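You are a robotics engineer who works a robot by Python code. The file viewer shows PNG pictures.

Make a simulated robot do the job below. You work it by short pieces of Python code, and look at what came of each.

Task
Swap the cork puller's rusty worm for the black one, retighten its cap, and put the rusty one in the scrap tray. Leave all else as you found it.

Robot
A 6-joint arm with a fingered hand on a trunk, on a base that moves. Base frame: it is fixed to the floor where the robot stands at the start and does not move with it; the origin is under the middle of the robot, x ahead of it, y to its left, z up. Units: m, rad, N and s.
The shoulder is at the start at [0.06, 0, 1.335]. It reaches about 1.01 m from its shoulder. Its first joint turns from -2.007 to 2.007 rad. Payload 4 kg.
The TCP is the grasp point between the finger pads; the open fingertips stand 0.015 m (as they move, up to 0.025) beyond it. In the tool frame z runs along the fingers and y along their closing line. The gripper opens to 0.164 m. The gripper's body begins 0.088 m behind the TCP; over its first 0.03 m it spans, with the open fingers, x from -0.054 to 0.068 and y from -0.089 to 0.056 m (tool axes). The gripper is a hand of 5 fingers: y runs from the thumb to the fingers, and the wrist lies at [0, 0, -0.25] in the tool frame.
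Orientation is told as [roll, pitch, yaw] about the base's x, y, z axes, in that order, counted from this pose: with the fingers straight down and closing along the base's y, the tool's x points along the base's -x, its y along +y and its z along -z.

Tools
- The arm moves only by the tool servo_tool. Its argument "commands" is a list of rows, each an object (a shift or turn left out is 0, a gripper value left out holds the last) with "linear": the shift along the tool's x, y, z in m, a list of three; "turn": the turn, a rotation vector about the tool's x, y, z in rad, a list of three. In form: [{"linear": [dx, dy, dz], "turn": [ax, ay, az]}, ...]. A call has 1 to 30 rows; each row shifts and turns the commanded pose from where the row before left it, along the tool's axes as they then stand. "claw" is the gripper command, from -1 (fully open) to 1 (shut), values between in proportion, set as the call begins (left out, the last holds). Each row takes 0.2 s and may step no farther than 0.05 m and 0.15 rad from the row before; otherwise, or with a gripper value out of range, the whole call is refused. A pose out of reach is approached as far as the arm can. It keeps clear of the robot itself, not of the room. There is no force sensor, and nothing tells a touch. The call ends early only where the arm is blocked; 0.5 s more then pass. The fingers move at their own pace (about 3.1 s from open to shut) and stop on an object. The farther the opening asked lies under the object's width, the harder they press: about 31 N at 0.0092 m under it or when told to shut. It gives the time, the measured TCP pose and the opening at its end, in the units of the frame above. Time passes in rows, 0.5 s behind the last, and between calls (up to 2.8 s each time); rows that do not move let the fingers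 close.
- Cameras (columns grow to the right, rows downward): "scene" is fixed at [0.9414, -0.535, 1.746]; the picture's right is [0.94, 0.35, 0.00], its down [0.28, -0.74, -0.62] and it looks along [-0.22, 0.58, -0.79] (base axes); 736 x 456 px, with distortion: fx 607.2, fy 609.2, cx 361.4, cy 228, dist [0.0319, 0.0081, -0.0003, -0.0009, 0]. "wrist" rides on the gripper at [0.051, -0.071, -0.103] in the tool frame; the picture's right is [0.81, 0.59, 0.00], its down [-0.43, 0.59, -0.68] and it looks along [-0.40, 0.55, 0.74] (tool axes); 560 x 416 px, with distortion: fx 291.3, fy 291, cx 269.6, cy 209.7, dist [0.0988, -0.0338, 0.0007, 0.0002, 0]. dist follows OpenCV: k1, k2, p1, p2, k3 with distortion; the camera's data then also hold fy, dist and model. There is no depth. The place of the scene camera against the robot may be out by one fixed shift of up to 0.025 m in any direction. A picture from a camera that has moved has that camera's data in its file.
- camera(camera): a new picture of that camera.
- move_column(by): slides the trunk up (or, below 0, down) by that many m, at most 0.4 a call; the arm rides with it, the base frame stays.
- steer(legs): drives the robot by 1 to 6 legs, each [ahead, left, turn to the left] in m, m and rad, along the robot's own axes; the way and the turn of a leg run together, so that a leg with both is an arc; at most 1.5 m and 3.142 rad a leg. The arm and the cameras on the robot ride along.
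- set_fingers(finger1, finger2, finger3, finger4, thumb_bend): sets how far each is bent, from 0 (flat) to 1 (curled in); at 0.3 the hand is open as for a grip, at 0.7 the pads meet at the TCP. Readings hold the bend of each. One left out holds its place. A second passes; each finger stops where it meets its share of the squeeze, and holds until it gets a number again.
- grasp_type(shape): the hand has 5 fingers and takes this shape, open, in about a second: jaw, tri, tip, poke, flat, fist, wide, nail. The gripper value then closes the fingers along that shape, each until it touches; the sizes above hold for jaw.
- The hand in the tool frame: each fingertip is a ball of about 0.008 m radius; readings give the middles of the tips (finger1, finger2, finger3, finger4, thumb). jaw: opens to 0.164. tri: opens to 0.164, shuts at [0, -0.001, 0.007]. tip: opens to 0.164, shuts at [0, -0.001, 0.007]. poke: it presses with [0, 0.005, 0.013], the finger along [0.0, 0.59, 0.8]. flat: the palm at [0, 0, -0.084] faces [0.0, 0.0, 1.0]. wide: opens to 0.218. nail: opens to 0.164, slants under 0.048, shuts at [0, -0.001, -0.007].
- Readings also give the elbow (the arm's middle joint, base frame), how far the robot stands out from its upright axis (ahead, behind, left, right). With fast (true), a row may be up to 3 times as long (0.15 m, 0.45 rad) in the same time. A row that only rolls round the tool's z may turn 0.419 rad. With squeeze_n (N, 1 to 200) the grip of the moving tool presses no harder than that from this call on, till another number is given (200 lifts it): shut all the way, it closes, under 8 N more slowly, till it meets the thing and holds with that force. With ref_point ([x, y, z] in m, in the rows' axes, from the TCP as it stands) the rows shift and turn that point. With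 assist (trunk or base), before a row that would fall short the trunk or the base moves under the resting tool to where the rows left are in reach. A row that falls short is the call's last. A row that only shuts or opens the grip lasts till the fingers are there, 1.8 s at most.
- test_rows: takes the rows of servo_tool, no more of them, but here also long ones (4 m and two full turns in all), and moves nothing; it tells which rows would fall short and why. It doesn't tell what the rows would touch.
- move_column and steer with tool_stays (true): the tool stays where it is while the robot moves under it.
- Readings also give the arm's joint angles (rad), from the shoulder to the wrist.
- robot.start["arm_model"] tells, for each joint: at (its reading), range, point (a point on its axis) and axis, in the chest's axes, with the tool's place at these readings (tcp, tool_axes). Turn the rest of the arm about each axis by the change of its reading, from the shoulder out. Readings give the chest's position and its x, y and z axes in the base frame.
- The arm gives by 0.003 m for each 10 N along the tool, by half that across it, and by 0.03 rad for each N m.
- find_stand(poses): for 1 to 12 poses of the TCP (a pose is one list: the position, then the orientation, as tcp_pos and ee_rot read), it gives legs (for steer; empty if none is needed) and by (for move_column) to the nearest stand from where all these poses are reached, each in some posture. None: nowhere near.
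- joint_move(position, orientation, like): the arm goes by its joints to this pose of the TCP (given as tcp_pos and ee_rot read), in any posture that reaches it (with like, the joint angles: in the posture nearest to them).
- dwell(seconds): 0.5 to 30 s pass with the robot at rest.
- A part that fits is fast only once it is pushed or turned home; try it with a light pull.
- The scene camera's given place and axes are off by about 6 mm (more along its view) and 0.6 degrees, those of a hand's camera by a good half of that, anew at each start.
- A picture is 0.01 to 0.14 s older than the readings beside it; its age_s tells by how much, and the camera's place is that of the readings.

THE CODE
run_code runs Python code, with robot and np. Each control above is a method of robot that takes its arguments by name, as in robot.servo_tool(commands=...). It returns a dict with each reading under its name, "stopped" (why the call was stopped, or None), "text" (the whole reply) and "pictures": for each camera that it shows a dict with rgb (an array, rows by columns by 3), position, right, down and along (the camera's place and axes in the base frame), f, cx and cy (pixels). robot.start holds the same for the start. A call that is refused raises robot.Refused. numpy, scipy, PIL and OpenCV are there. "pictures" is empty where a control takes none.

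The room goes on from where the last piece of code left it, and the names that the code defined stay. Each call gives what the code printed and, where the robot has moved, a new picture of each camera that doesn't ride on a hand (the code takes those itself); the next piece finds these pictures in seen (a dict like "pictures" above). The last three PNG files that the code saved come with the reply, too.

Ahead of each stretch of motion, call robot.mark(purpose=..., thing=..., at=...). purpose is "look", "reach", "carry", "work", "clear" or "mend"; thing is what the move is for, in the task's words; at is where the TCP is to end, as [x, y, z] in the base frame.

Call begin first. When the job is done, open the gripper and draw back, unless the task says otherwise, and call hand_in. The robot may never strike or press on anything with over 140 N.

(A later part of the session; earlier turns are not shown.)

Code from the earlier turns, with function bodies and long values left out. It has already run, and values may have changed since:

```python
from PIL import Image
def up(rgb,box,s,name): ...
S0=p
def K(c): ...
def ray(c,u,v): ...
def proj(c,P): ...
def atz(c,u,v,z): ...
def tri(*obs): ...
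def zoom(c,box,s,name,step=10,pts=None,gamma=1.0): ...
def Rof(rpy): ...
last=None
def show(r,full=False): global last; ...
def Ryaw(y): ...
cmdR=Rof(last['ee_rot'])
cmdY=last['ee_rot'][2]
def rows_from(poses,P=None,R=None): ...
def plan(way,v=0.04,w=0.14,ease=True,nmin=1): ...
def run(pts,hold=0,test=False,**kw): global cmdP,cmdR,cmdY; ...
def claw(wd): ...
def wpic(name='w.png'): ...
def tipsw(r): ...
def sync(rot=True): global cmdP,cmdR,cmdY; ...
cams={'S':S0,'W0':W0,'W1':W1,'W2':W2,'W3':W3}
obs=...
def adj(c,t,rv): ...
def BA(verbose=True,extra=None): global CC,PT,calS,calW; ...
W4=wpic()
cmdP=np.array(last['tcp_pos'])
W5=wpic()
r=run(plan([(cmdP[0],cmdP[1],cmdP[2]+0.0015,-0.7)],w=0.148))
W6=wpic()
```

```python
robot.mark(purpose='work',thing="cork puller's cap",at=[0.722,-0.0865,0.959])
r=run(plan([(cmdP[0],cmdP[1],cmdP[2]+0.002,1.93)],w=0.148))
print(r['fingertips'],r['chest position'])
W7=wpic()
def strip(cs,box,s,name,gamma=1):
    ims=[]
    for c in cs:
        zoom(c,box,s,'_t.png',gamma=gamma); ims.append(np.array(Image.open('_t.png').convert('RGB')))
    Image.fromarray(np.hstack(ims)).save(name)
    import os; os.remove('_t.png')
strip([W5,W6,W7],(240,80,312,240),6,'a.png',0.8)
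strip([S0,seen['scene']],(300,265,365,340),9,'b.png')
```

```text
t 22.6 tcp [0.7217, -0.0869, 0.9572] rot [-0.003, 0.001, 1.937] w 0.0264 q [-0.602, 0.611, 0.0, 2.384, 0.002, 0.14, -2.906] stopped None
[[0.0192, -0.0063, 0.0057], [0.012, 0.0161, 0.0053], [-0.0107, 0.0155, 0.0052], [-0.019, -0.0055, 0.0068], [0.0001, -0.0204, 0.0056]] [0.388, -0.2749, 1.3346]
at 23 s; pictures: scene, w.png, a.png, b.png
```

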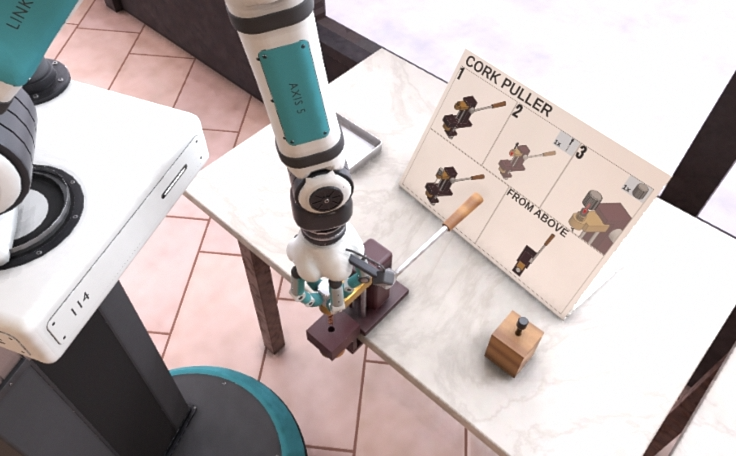

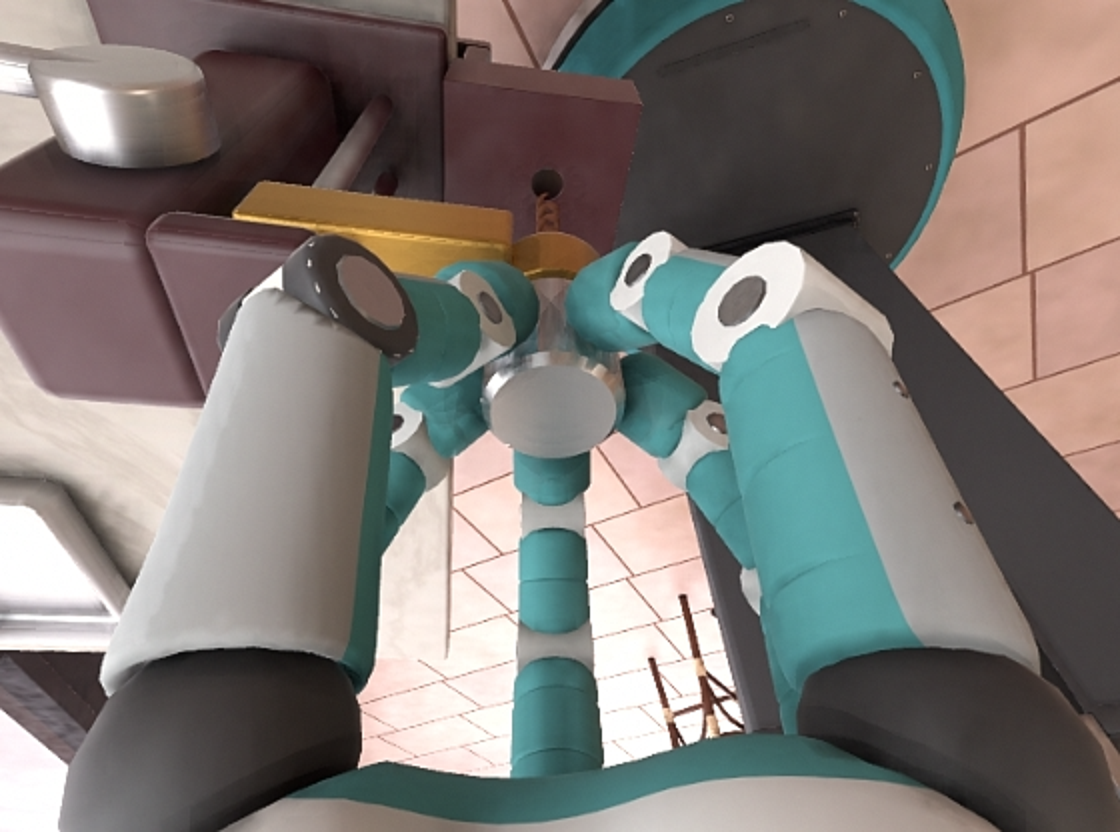

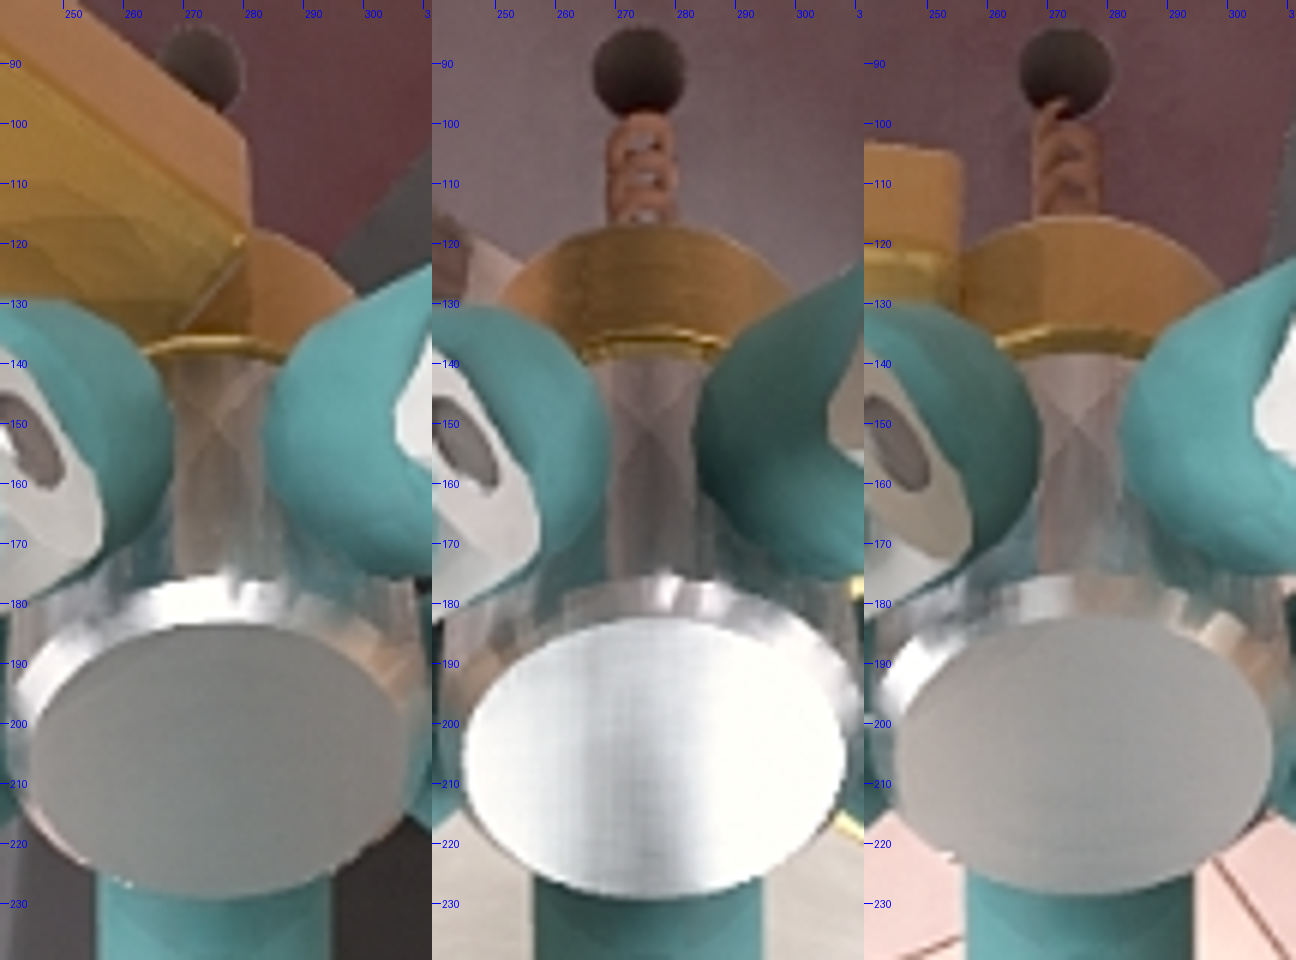

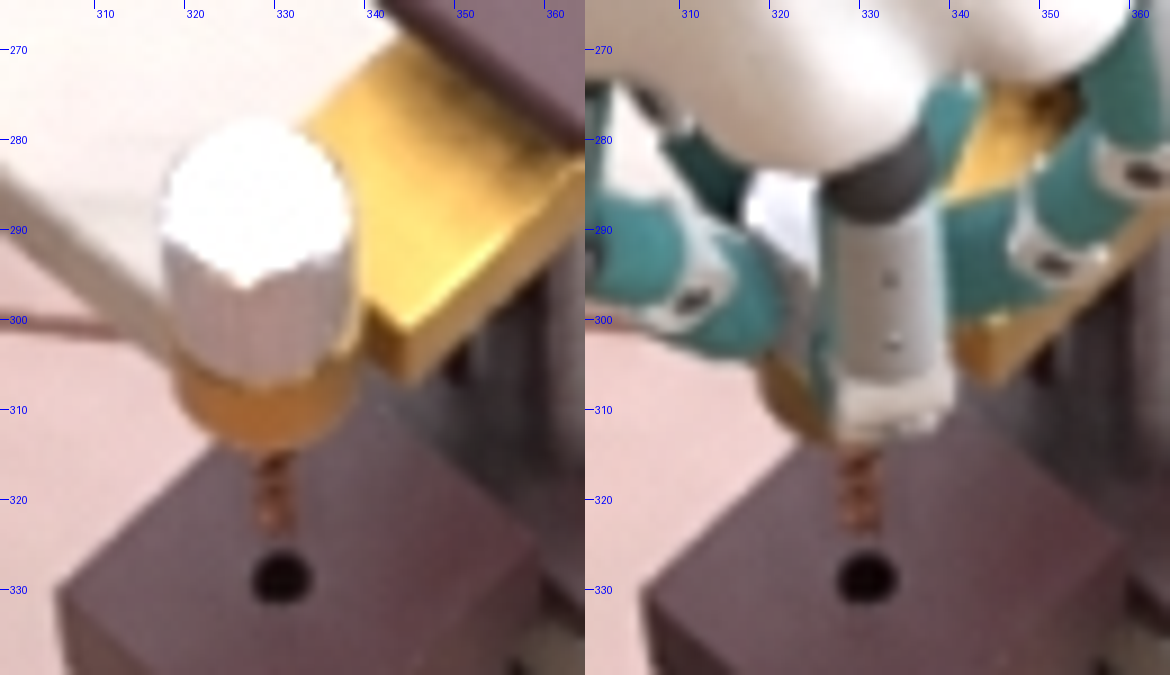

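```python
robot.mark(purpose='work',thing="cork puller's cap",at=[0.722,-0.0865,0.963])
r=run(plan([(cmdP[0],cmdP[1],cmdP[2]+0.004,1.93)],v=0.002))
print(r['fingertips'],r['chest position'])
W8=wpic(None)
strip([W5,W7,W8],(240,80,312,240),6,'a.png',0.8)
```

```text
t 23.4 tcp [0.7216, -0.087, 0.9575] rot [-0.003, 0.0, 1.933] w 0.0263 q [-0.602, 0.609, 0.0, 2.388, 0.005, 0.138, -2.904] stopped None
[[0.0187, -0.007, 0.0053], [0.012, 0.0161, 0.0053], [-0.0107, 0.0155, 0.0052], [-0.019, -0.0055, 0.0068], [0.0001, -0.0204, 0.0056]] [0.3883, -0.2747, 1.335]
at 23 s; pictures: scene, a.png
```

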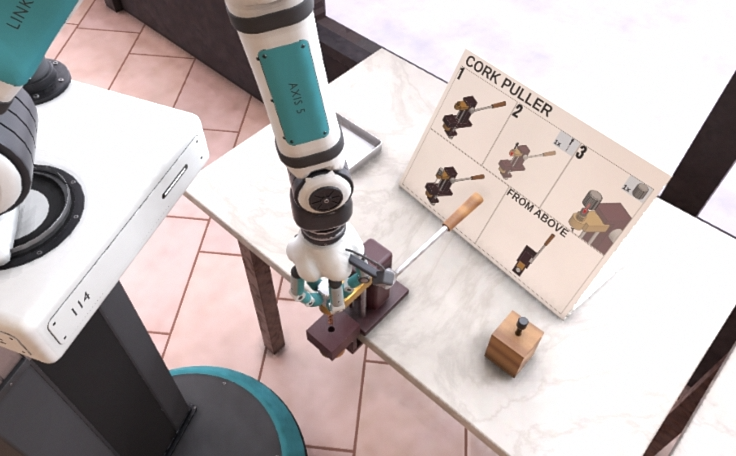

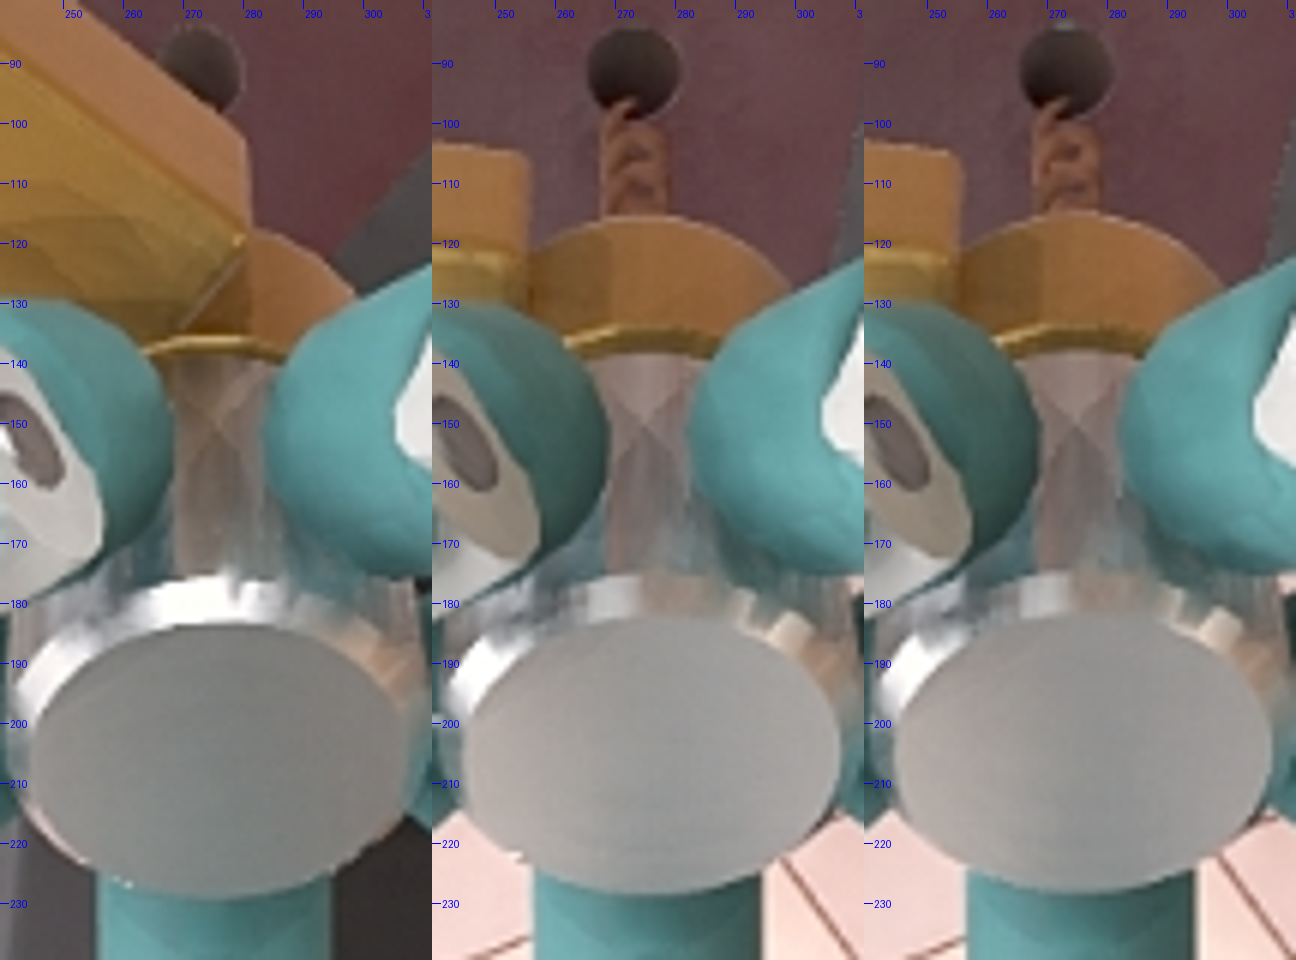

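```python
robot.mark(purpose='work',thing="cork puller's cap",at=[0.722,-0.0865,0.957])
cx,cy=cmdP[0],cmdP[1]; z0=cmdP[2]-0.005
r=run([(cx,cy,z0,1.93)]*3,claw=claw(0.05))
def roll(to,step=0.40,**kw):
    n=int(np.ceil(abs(to-cmdY)/step))+1
    wt=np.ones(n); 
    if n>3: wt[0]=wt[-1]=.5
    ys=cmdY+(to-cmdY)*np.cumsum(wt)/wt.sum()
    global cmdR
    rows=[{'turn':[0,0,float(-d)]} for d in np.diff(np.r_[cmdY,ys])]
    r=robot.servo_tool(commands=rows,**kw); show(r)
    globals()['cmdY']=to; cmdR=Ryaw(to)
    if r['stopped']: print(r['text'])
    return r
if r['gripper_width']>0.042:
    r=roll(-3.8)
    W9=wpic(None)
    strip([W4,W9],(230,80,330,240),6,'a.png',0.8)
```

```text
t 24.5 tcp [0.721, -0.0871, 0.9583] rot [-0.003, 0.0, 1.933] w 0.0425 q [-0.602, 0.606, 0.0, 2.384, -0.002, 0.147, -2.897] stopped None
t 28.2 tcp [0.7189, -0.0865, 0.9582] rot [0.0, -0.004, 2.478] w 0.05 q [-0.6, 0.606, 0.0, 2.384, 0.014, 0.152, 2.826] stopped None
at 28 s; pictures: scene, a.png
```

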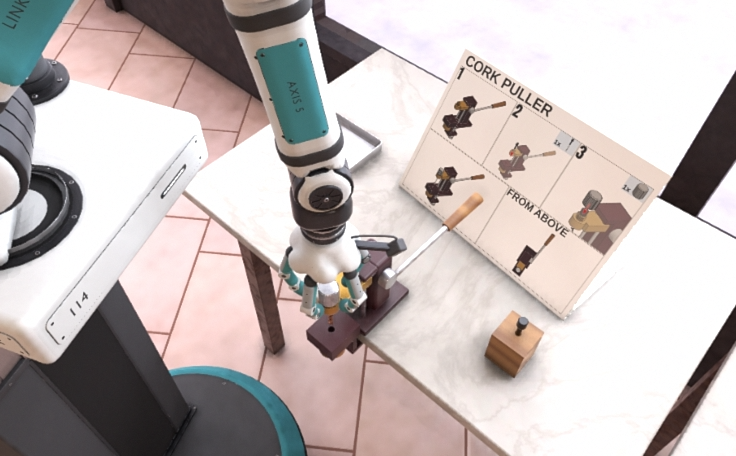

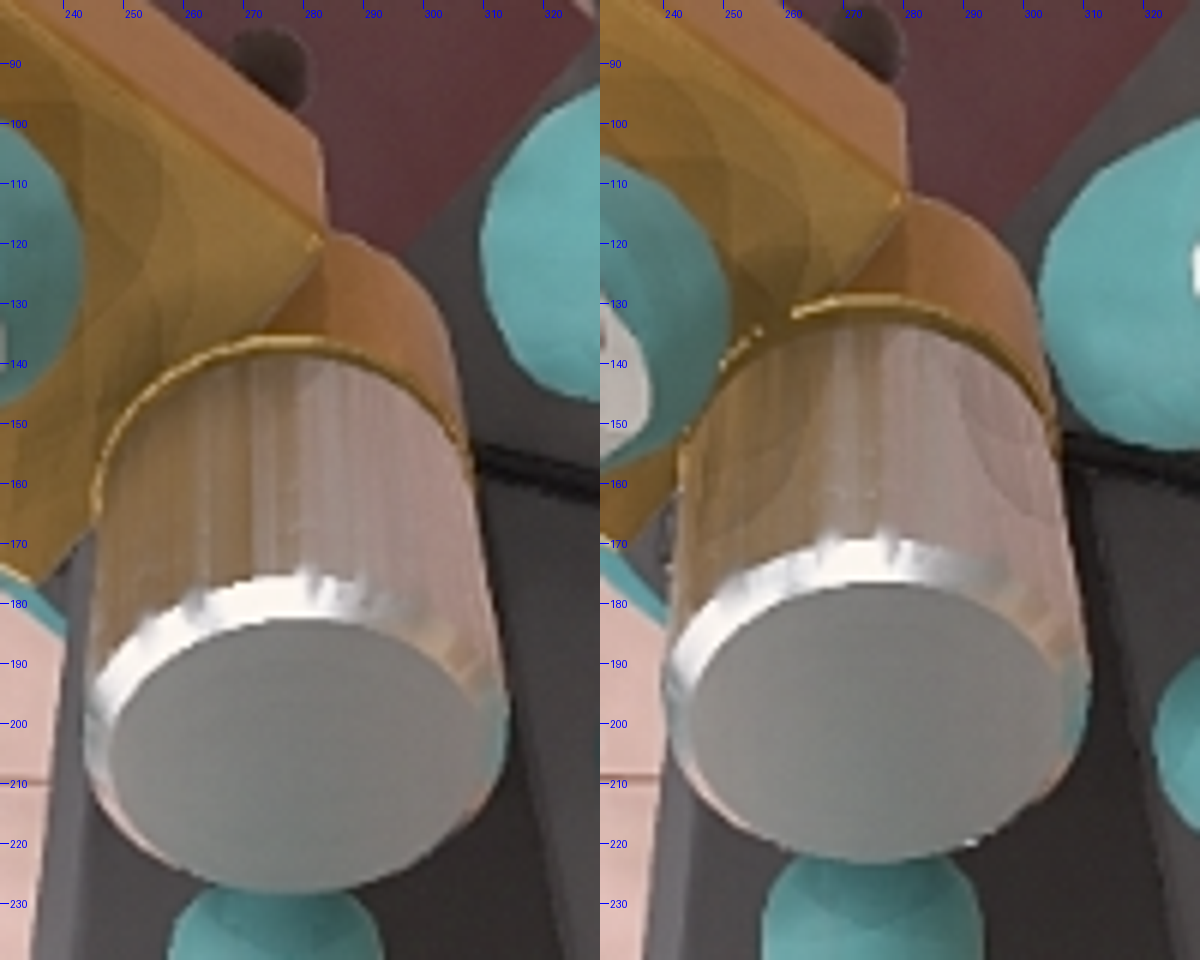

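```python
cmdP=np.array(last['tcp_pos'])
robot.mark(purpose='work',thing="cork puller's cap",at=[0.722,-0.0867,0.96])
r=run([(0.7221,-0.0867,0.9568,-3.8)],hold=4,claw=1.0)
print(r['fingertips'])
W10=wpic(None)
r=run(plan([(cmdP[0],cmdP[1],cmdP[2]+0.0035,-0.9)],w=0.148))
W11=wpic(None)
strip([W5,W10,W11],(240,80,312,240),6,'a.png',0.8)
```

```text
t 29.7 tcp [0.7253, -0.0872, 0.9582] rot [0.0, -0.002, 2.483] w 0.026 q [-0.592, 0.613, 0.0, 2.372, 0.009, 0.157, 2.815] stopped None
[[0.0166, -0.0058, 0.0064], [0.0113, 0.0159, 0.0056], [-0.0149, 0.0186, 0.0071], [-0.0222, -0.0078, 0.0074], [0.0, -0.0194, 0.0066]]
t 34.3 tcp [0.7206, -0.0862, 0.9575] rot [-0.006, 0.005, -0.896] w 0.0246 q [-0.595, 0.609, 0.0, 2.379, 0.037, 0.157, -0.112] stopped None
at 34 s; pictures: scene, a.png
```

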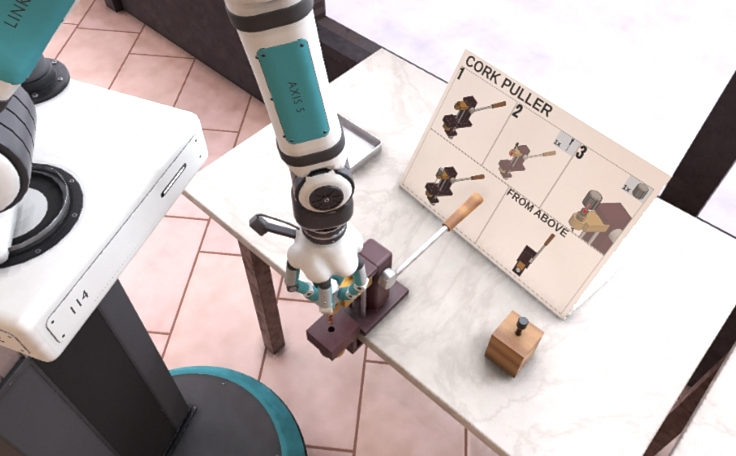

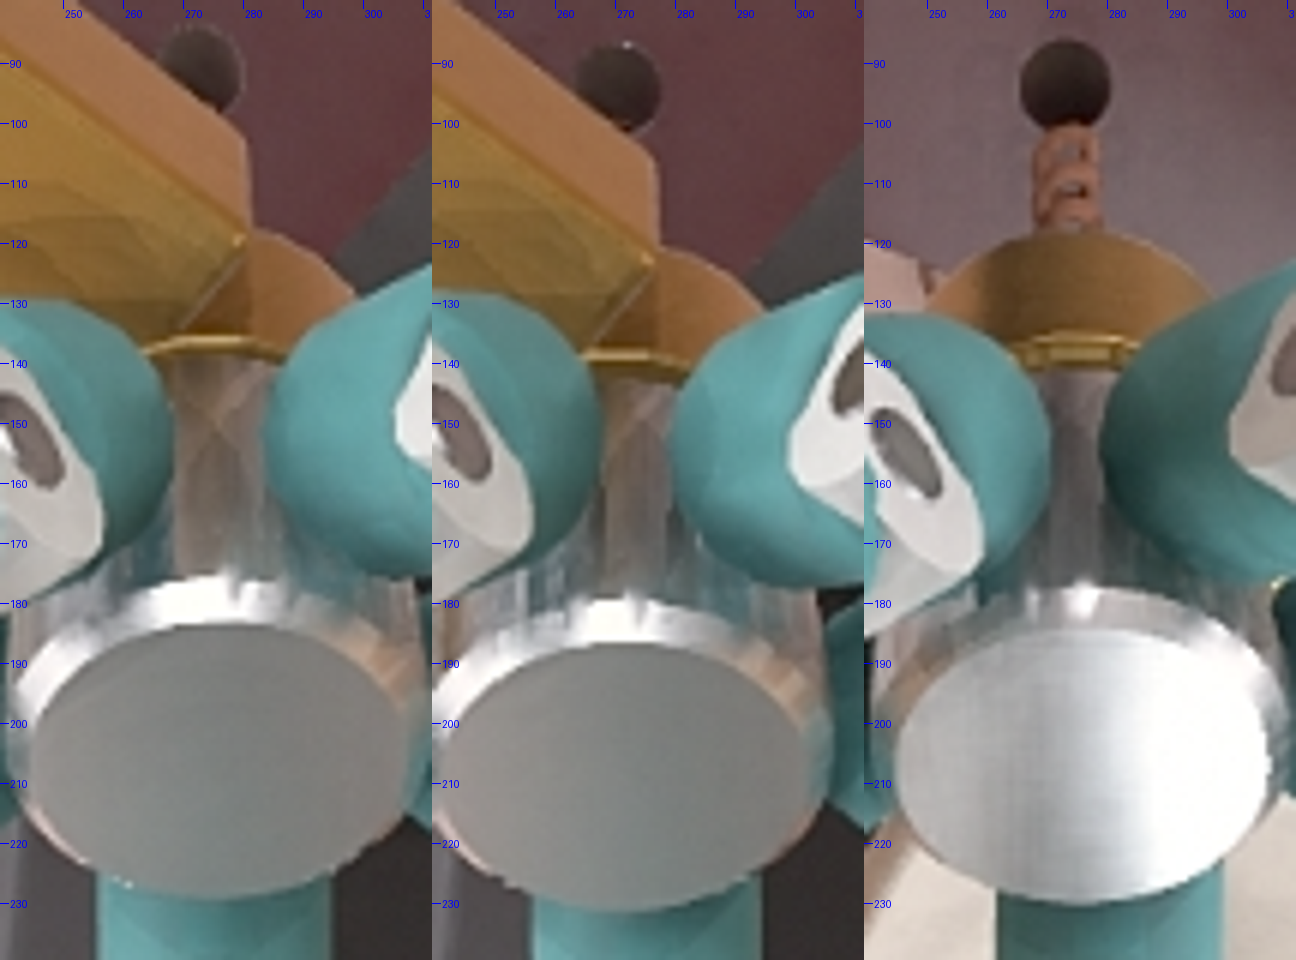

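```python
cmdP=cmdP+np.array([0.003,0,0])   # the commanded pose really stands 3 mm further in x
robot.mark(purpose='work',thing="cork puller's cap",at=[0.722,-0.0867,0.961])
r=run(plan([(0.7221,-0.0867,cmdP[2],-0.3),(0.7221,-0.0867,cmdP[2]+0.0005,1.9)],w=0.148))
print(r['fingertips'])
W12=wpic(None)
strip([W7,W11,W12],(240,80,312,240),6,'a.png',0.8)
```

```text
t 38.7 tcp [0.722, -0.0866, 0.9595] rot [-0.002, 0.004, 1.904] w 0.0246 q [-0.602, 0.604, 0.0, 2.386, -0.03, 0.147, -2.841] stopped None
[[0.0179, -0.0075, 0.0072], [0.0121, 0.0146, 0.0055], [-0.0095, 0.018, 0.0065], [-0.0204, -0.0067, 0.0058], [-0.001, -0.0191, 0.0061]]
at 39 s; pictures: scene, a.png
```

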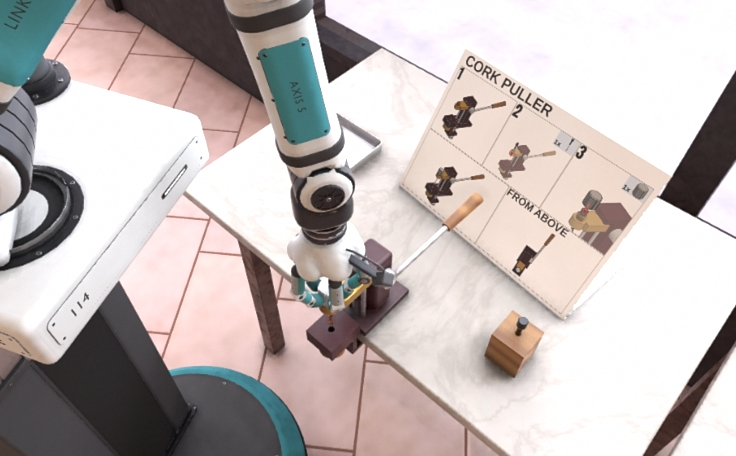

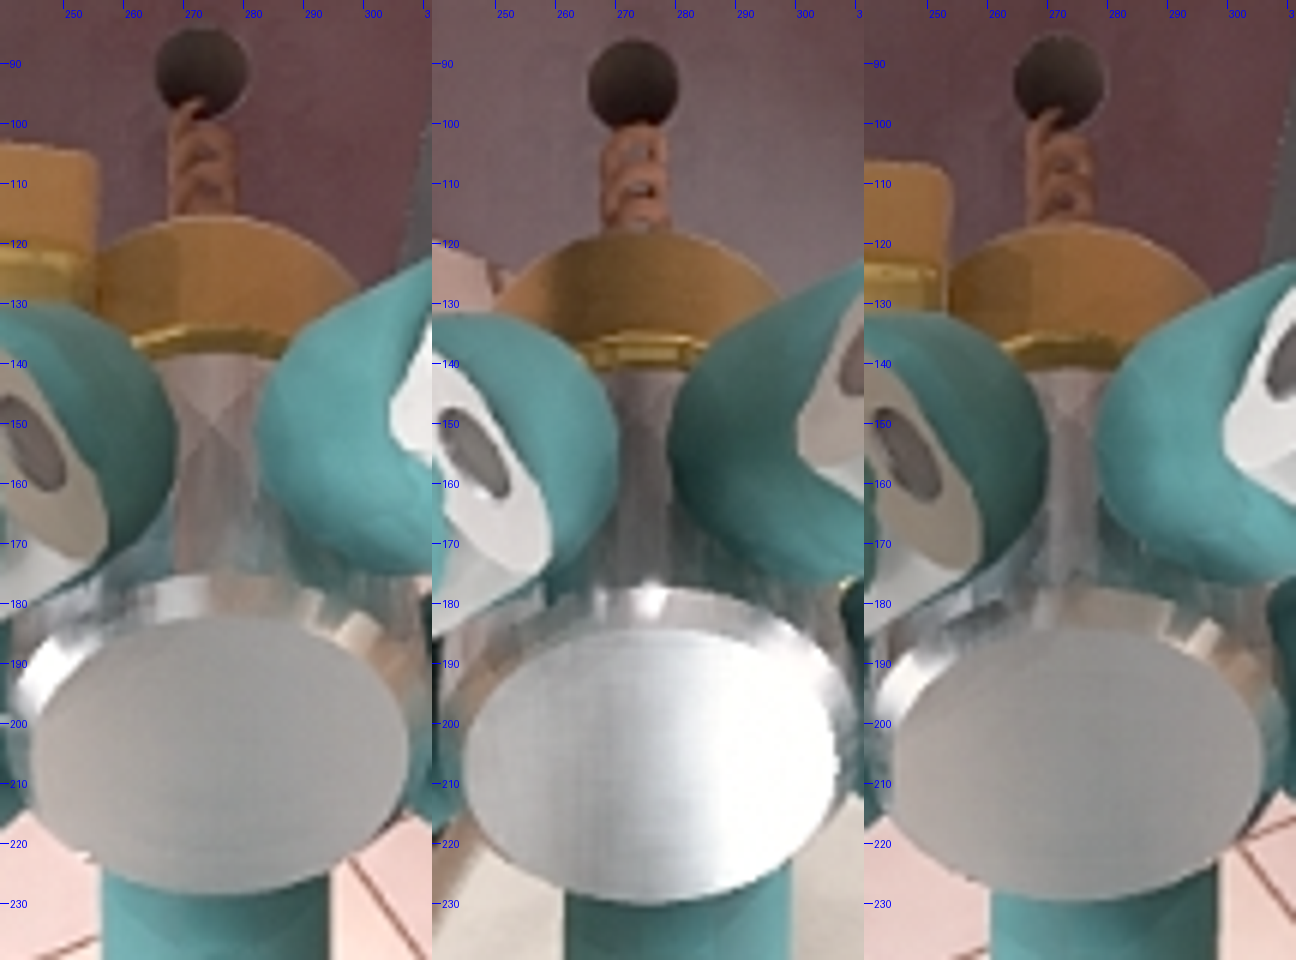

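```python
robot.mark(purpose='work',thing="cork puller's cap",at=[0.722,-0.0867,0.964])
r=run(plan([(cmdP[0],cmdP[1],cmdP[2]+0.0035,1.9)],v=0.002))
print(r['fingertips'],r['chest position'])
W13=wpic(None)
strip([W12,W13],(240,80,312,240),6,'a.png',0.8)
```

```text
t 39.2 tcp [0.7219, -0.0865, 0.9599] rot [-0.002, 0.004, 1.904] w 0.0245 q [-0.602, 0.602, 0.0, 2.388, -0.03, 0.148, -2.84] stopped None
[[0.0179, -0.0075, 0.0072], [0.0121, 0.0146, 0.0055], [-0.0095, 0.018, 0.0065], [-0.0204, -0.0067, 0.0058], [-0.001, -0.0191, 0.0061]] [0.391, -0.2763, 1.3347]
at 39 s; pictures: scene, a.png
```

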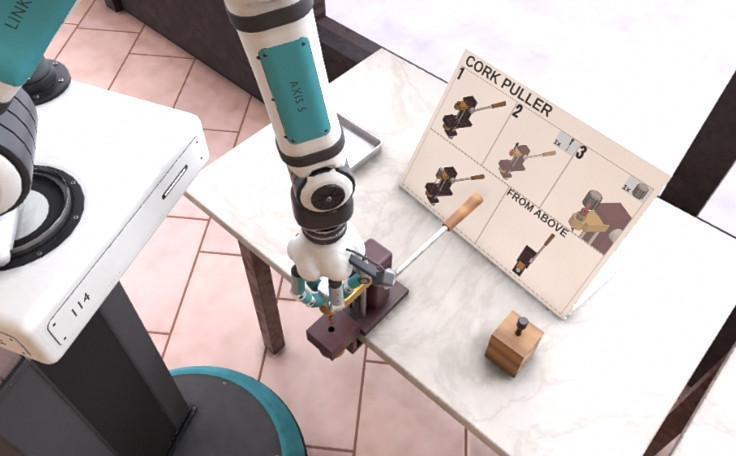

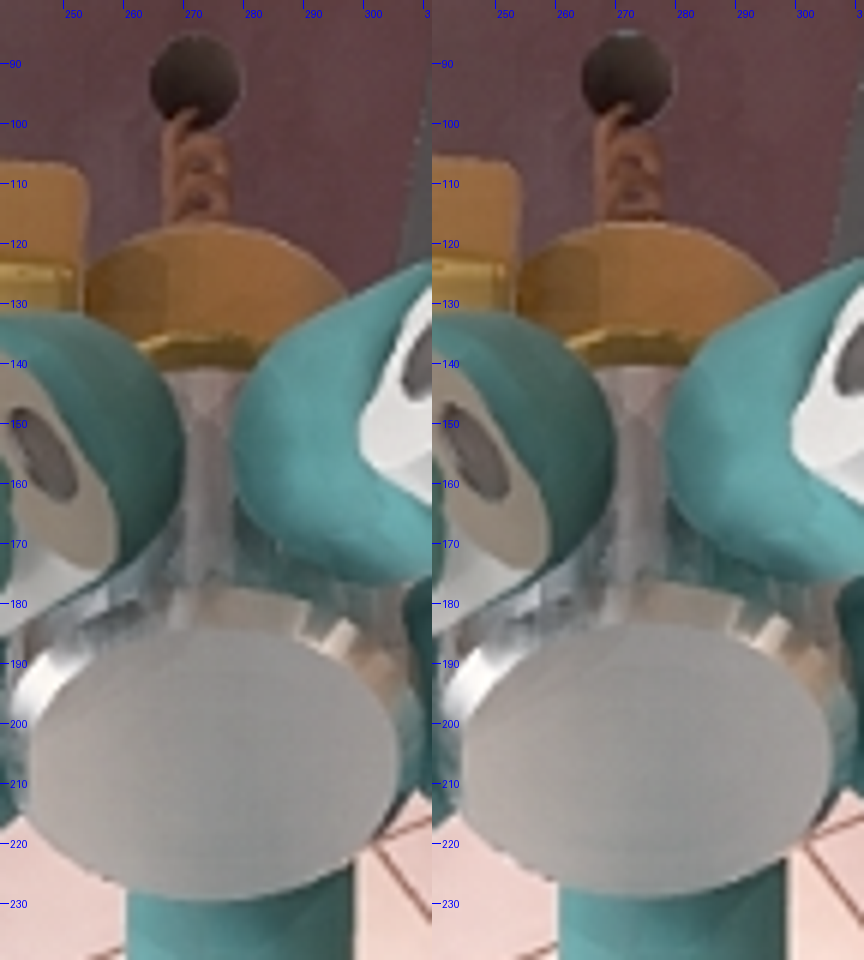

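```python
robot.mark(purpose='work',thing="cork puller's cap",at=[0.722,-0.0867,0.959])
cx,cy=cmdP[0],cmdP[1]; z0=cmdP[2]-0.006
r=run([(cx,cy,z0,1.9)]*3,claw=claw(0.05))
if r['gripper_width']>0.040:
    r=roll(-3.8)
    print(r['text'])
    W14=wpic(None)
    strip([W4,W9,W14],(240,80,315,240),5,'a.png',0.8)
print(cmdP)
```

```text
t 40.4 tcp [0.7211, -0.0864, 0.9585] rot [-0.002, 0.004, 1.904] w 0.051 q [-0.607, 0.606, 0.0, 2.384, -0.017, 0.148, -2.847] stopped None
t 44.1 tcp [0.721, -0.0874, 0.9589] rot [-0.002, 0.006, 2.48] w 0.0519 q [-0.604, 0.604, 0.0, 2.386, -0.026, 0.145, 2.866] stopped None
time: 44.1
tcp_pos: [0.721, -0.0874, 0.9589]
ee_rot: [-0.002, 0.006, 2.48]
gripper_width: 0.0519
shape: jaw
bend: [0.58, 0.58, 0.58, 0.58, 0.57]
fingertips: [[0.0304, -0.0105, 0.0067], [0.0202, 0.0275, 0.0056], [-0.0191, 0.0261, 0.0057], [-0.0307, -0.0103, 0.0061], [0.0, -0.0336, 0.0063]]
joint angles: [-0.604, 0.604, 0.0, 2.386, -0.026, 0.145, 2.866]
elbow: [0.6375, -0.148, 1.6059]
joints allow a turn about the tool's z of: [0.175, -5.934]
trunk travel left (down, up): [-0.863, 0.127]
robot x, y, heading: [0.3841, -0.2744, 0.004]
stands out: [0.449, 0.328, 0.308, 0.308]
chest position: [0.387, -0.2757, 1.3351]
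chest axes: [[1.0, 0.0031, -0.0009], [-0.0031, 1.0, -0.0017], [0.0009, 0.0017, 1.0]]
[ 0.7221 -0.0867  0.9583]
at 44 s; pictures: scene, a.png
```

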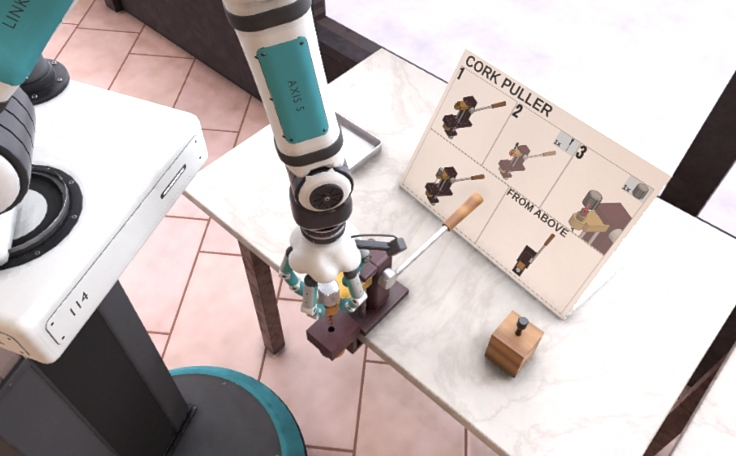

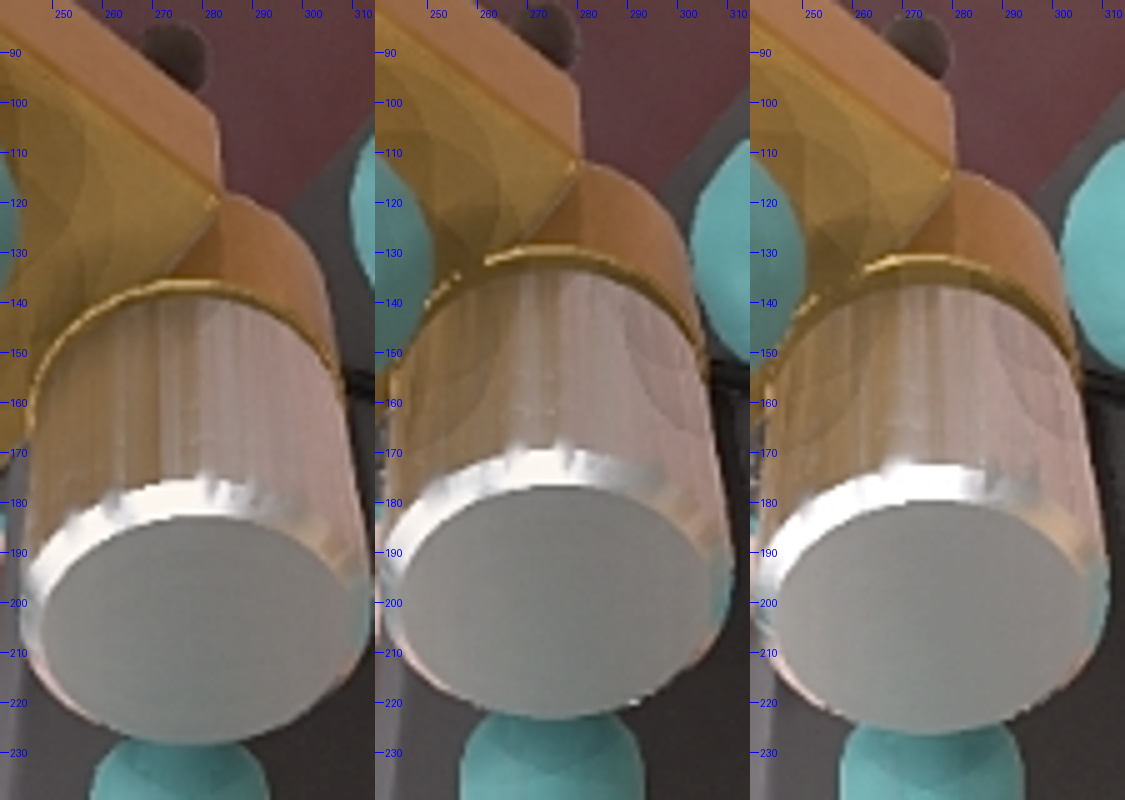

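```python
robot.mark(purpose='work',thing="cork puller's cap",at=[0.722,-0.0867,0.964])
r=run([(cmdP[0]+0.0004,cmdP[1]+0.0003,cmdP[2],-3.8)],hold=4,claw=1.0)
print(r['fingertips']); zg=r['tcp_pos'][2]
Wa=wpic(None)
r=run(plan([(cmdP[0],cmdP[1],cmdP[2]+0.0045,-1.6)],w=0.148))
Wb=wpic(None)
strip([Wa,Wb],(240,80,312,240),6,'a.png',0.8)
print(cmdP)
```

```text
t 47.3 tcp [0.7217, -0.0868, 0.9585] rot [-0.001, 0.006, 2.483] w 0.0271 q [-0.606, 0.606, 0.0, 2.386, -0.033, 0.143, 2.871] stopped None
[[0.0192, -0.0055, 0.0059], [0.0105, 0.0158, 0.0064], [-0.0118, 0.0155, 0.006], [-0.0195, -0.0062, 0.0059], [0.0, -0.0214, 0.0061]]
t 50.9 tcp [0.7221, -0.0864, 0.9578] rot [0.005, 0.002, -1.605] w 0.0273 q [-0.606, 0.602, 0.0, 2.389, -0.014, 0.141, 0.656] stopped None
[ 0.7225 -0.0864  0.9628]
at 51 s; pictures: scene, a.png
```

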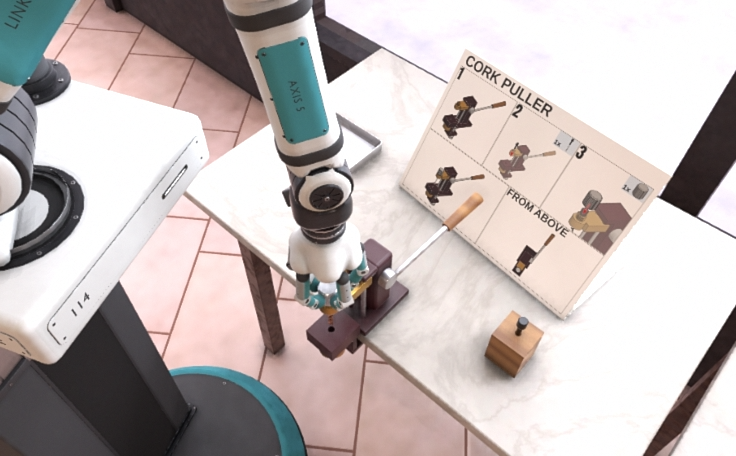

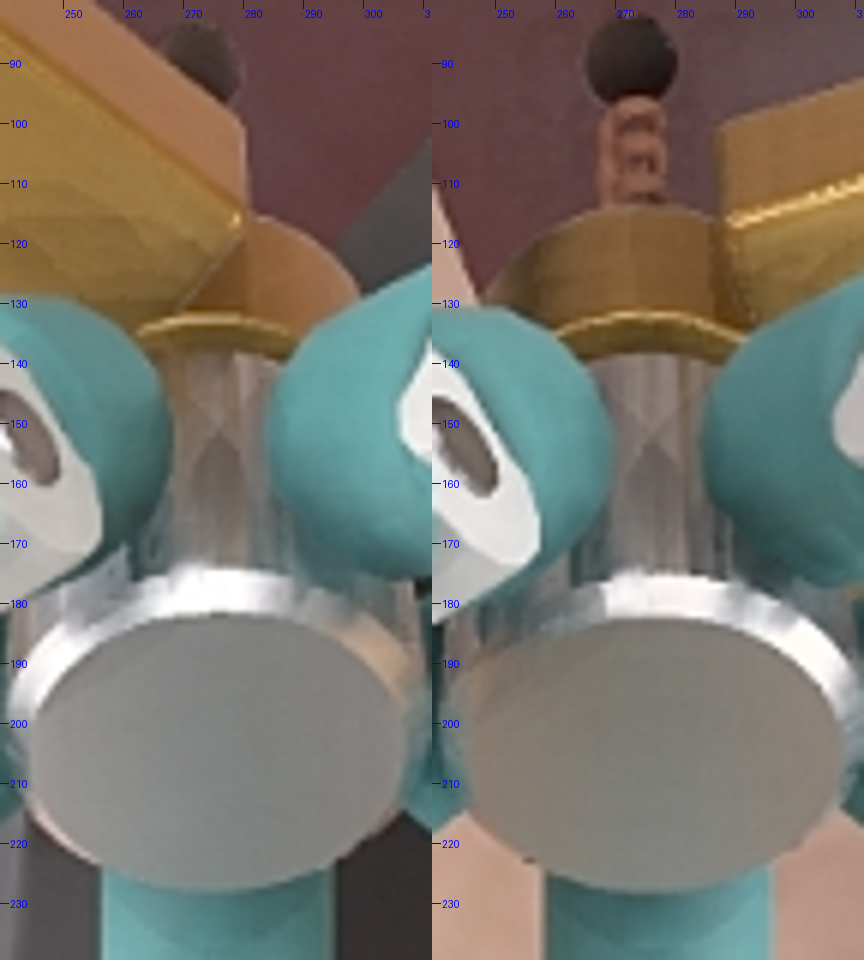

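```python
robot.mark(purpose='work',thing="cork puller's cap",at=[0.722,-0.0867,0.964])
r=run(plan([(cmdP[0],cmdP[1],cmdP[2]+0.001,1.93)],w=0.148))
Wc=wpic(None)
strip([Wa,Wb,Wc],(240,80,312,240),6,'a.png',0.8)
print(cmdP)
```

```text
t 56.2 tcp [0.7221, -0.0867, 0.9597] rot [-0.002, 0.005, 1.928] w 0.0265 q [-0.606, 0.599, 0.0, 2.389, -0.035, 0.15, -2.855] stopped None
[ 0.7225 -0.0864  0.9638]
at 56 s; pictures: scene, a.png
```

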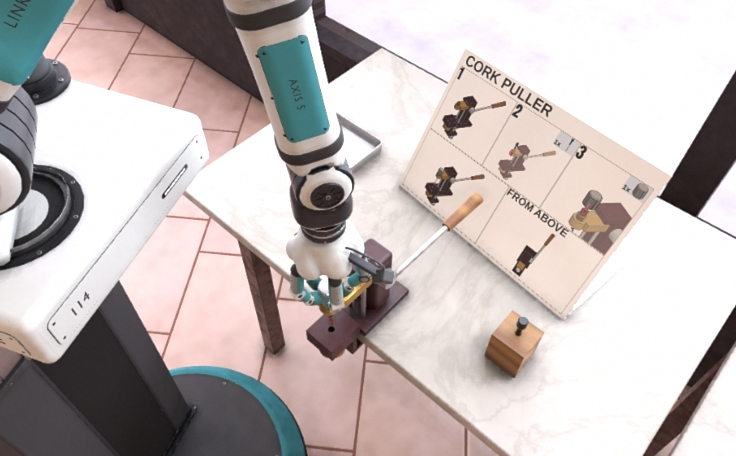

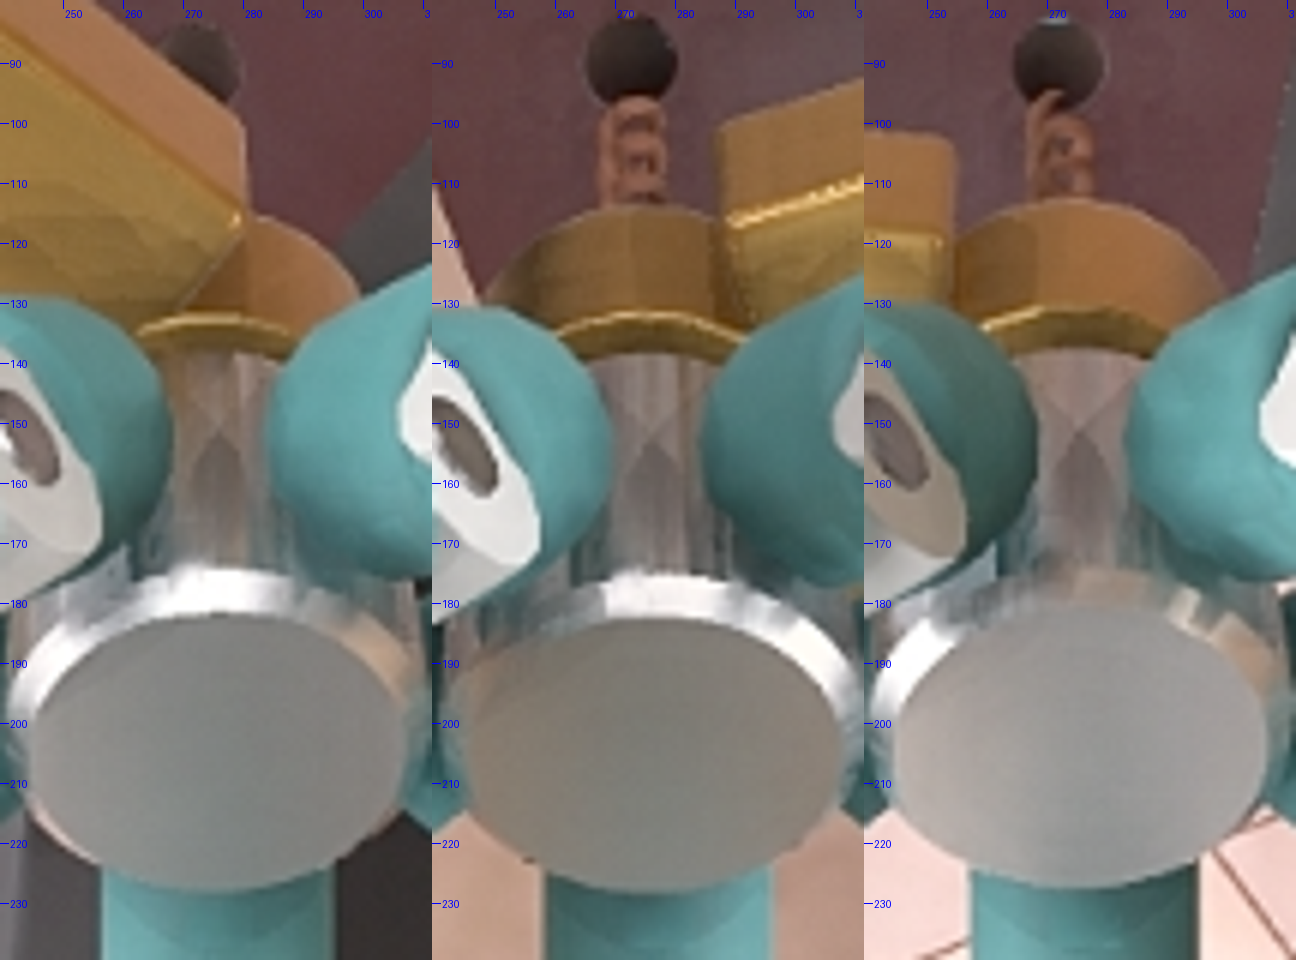

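```python
import matplotlib; matplotlib.use('Agg'); import matplotlib.pyplot as plt
fig,ax=plt.subplots(8,1,figsize=(10,14),sharex=True)
for a,(n,c) in zip(ax,[('W5 0',W5),('W6 .49',W6),('W7 .91',W7),('W11 1.37',W11),('W12 1.82',W12),('Wa 1.82',Wa),('Wb 2.17',Wb),('Wc 2.73',Wc)]):
    pr=c['rgb'][108:146,272:277].astype(float).mean(1)
    for i,k in enumerate('rgb'): a.plot(range(108,146),pr[:,i],k+'.-')
    a.set_ylabel(n); a.grid(); a.set_xticks(range(108,146,2))
plt.tight_layout(); plt.savefig('a.png',dpi=80)
strip([S0,seen['scene']],(300,230,400,340),6,'b.png')
print(last['text'])
```

```text
Traceback (most recent call last):
  File "code26", line 2, in <module>
    import matplotlib; matplotlib.use('Agg'); import matplotlib.pyplot as plt
    ^^^^^^^^^^^^^^^^^
ModuleNotFoundError: No module named 'matplotlib'
at 56 s; pictures: none, as the robot has not moved
```

```python
L=[('W5 0',W5),('W6 .49',W6),('W7 .91',W7),('W8',W8),('W11 1.37',W11),('W12 1.82',W12),('W13',W13),('Wa 1.82',Wa),('Wb 2.17',Wb),('Wc 2.73',Wc)]
for n,c in L:
    pr=c['rgb'][126:146,272:277].astype(float).mean(1)
    print(n.ljust(9),'R',pr[:,0].astype(int)); print(' '*9,'B',pr[:,2].astype(int))
strip([c for n,c in L if n not in('W8','W13')],(268,108,281,146),12,'a.png',0.8)
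strip([S0,seen['scene']],(300,230,400,340),6,'b.png')
print(last['text'])
```

```text
W5 0      R [ 91  92  89  88  86  83  81  74  68  77 181 121  76  76  70  71  74  78
  83  87]
          B [ 31  34  32  33  31  27  23  14   5   5 100  47  18  33  36  39  42  45
  49  52]
W6 .49    R [77 77 76 77 77 75 75 73 82 95 58 96 92 87 85 88 87 85 86 85]
          B [24 24 23 25 25 22 23 19 26 38  2 41 41 48 58 66 66 64 65 65]
W7 .91    R [123 122 122 122 123 124 120 118 118  89  77  74  79 127 130 127 127 127
 126 128]
          B [ 40  39  39  39  39  39  36  37  45  27  22  25  38  93 101 101 101 101
 101 103]
W8        R [121 120 120 121 121 121 117 115 115  81  73  70  98 128 125 125 125 123
 124 125]
          B [39 38 38 38 38 38 36 38 46 22 22 24 60 97 97 97 97 97 98 99]
W11 1.37  R [ 87  87  87  86  88  87  86  82  79 111 124  96 118 115  64  71  83  78
  76  75]
          B [28 28 28 27 28 28 27 24 17 41 51 24 48 51 14 37 61 62 62 62]
W12 1.82  R [119 119 119 119 118 118 116 112 110 105 103  70  68  64  62  94 124 119
 118 119]
          B [37 37 37 37 36 36 35 33 33 34 41 16 21 19 22 61 96 94 94 96]
W13       R [123 124 123 122 123 122 120 115 117 113  78  75  72  66  70 136 126 124
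 124 124]
          B [ 39  39  38  38  38  38  37  33  40  44  19  23  24  21  32 107 101 100
 101 101]
Wa 1.82   R [ 88  86  85  84  83  80 132 165  85  80  78  73  78  89  92  96 100 105
 110 112]
          B [29 27 25 22 18  8 52 85 17 23 26 26 37 53 58 62 66 70 74 76]
Wb 2.17   R [105 105 107 110 110 116 173 102  73  73  66  60  62 113 114 112 113 114
 113 112]
          B [35 34 35 36 33 31 88 30 16 24 21 18 27 85 90 89 91 93 93 93]
Wc 2.73   R [131 130 129 128 130 128  83  79  78  71  65  68 110 129 125 126 126 125
 126 126]
          B [42 40 41 39 45 52 21 24 27 22 20 27 74 96 95 96 95 95 96 96]
time: 56.2
tcp_pos: [0.7221, -0.0867, 0.9597]
ee_rot: [-0.002, 0.005, 1.928]
gripper_width: 0.0265
shape: jaw
bend: [0.65, 0.65, 0.65, 0.64, 0.63]
fingertips: [[0.019, -0.0063, 0.0054], [0.0122, 0.0159, 0.0056], [-0.0108, 0.0166, 0.0053], [-0.0195, -0.0062, 0.0059], [0.0003, -0.0196, 0.0061]]
joint angles: [-0.606, 0.599, 0.0, 2.389, -0.035, 0.15, -2.855]
elbow: [0.6363, -0.1469, 1.6054]
joints allow a turn about the tool's z of: [5.934, -0.175]
trunk travel left (down, up): [-0.863, 0.127]
robot x, y, heading: [0.3841, -0.2744, 0.004]
stands out: [0.448, 0.328, 0.309, 0.308]
chest position: [0.3901, -0.2743, 1.3356]
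chest axes: [[1.0, 0.0031, -0.0019], [-0.0031, 1.0, -0.0024], [0.0019, 0.0024, 1.0]]
at 56 s; pictures: a.png, b.png
```

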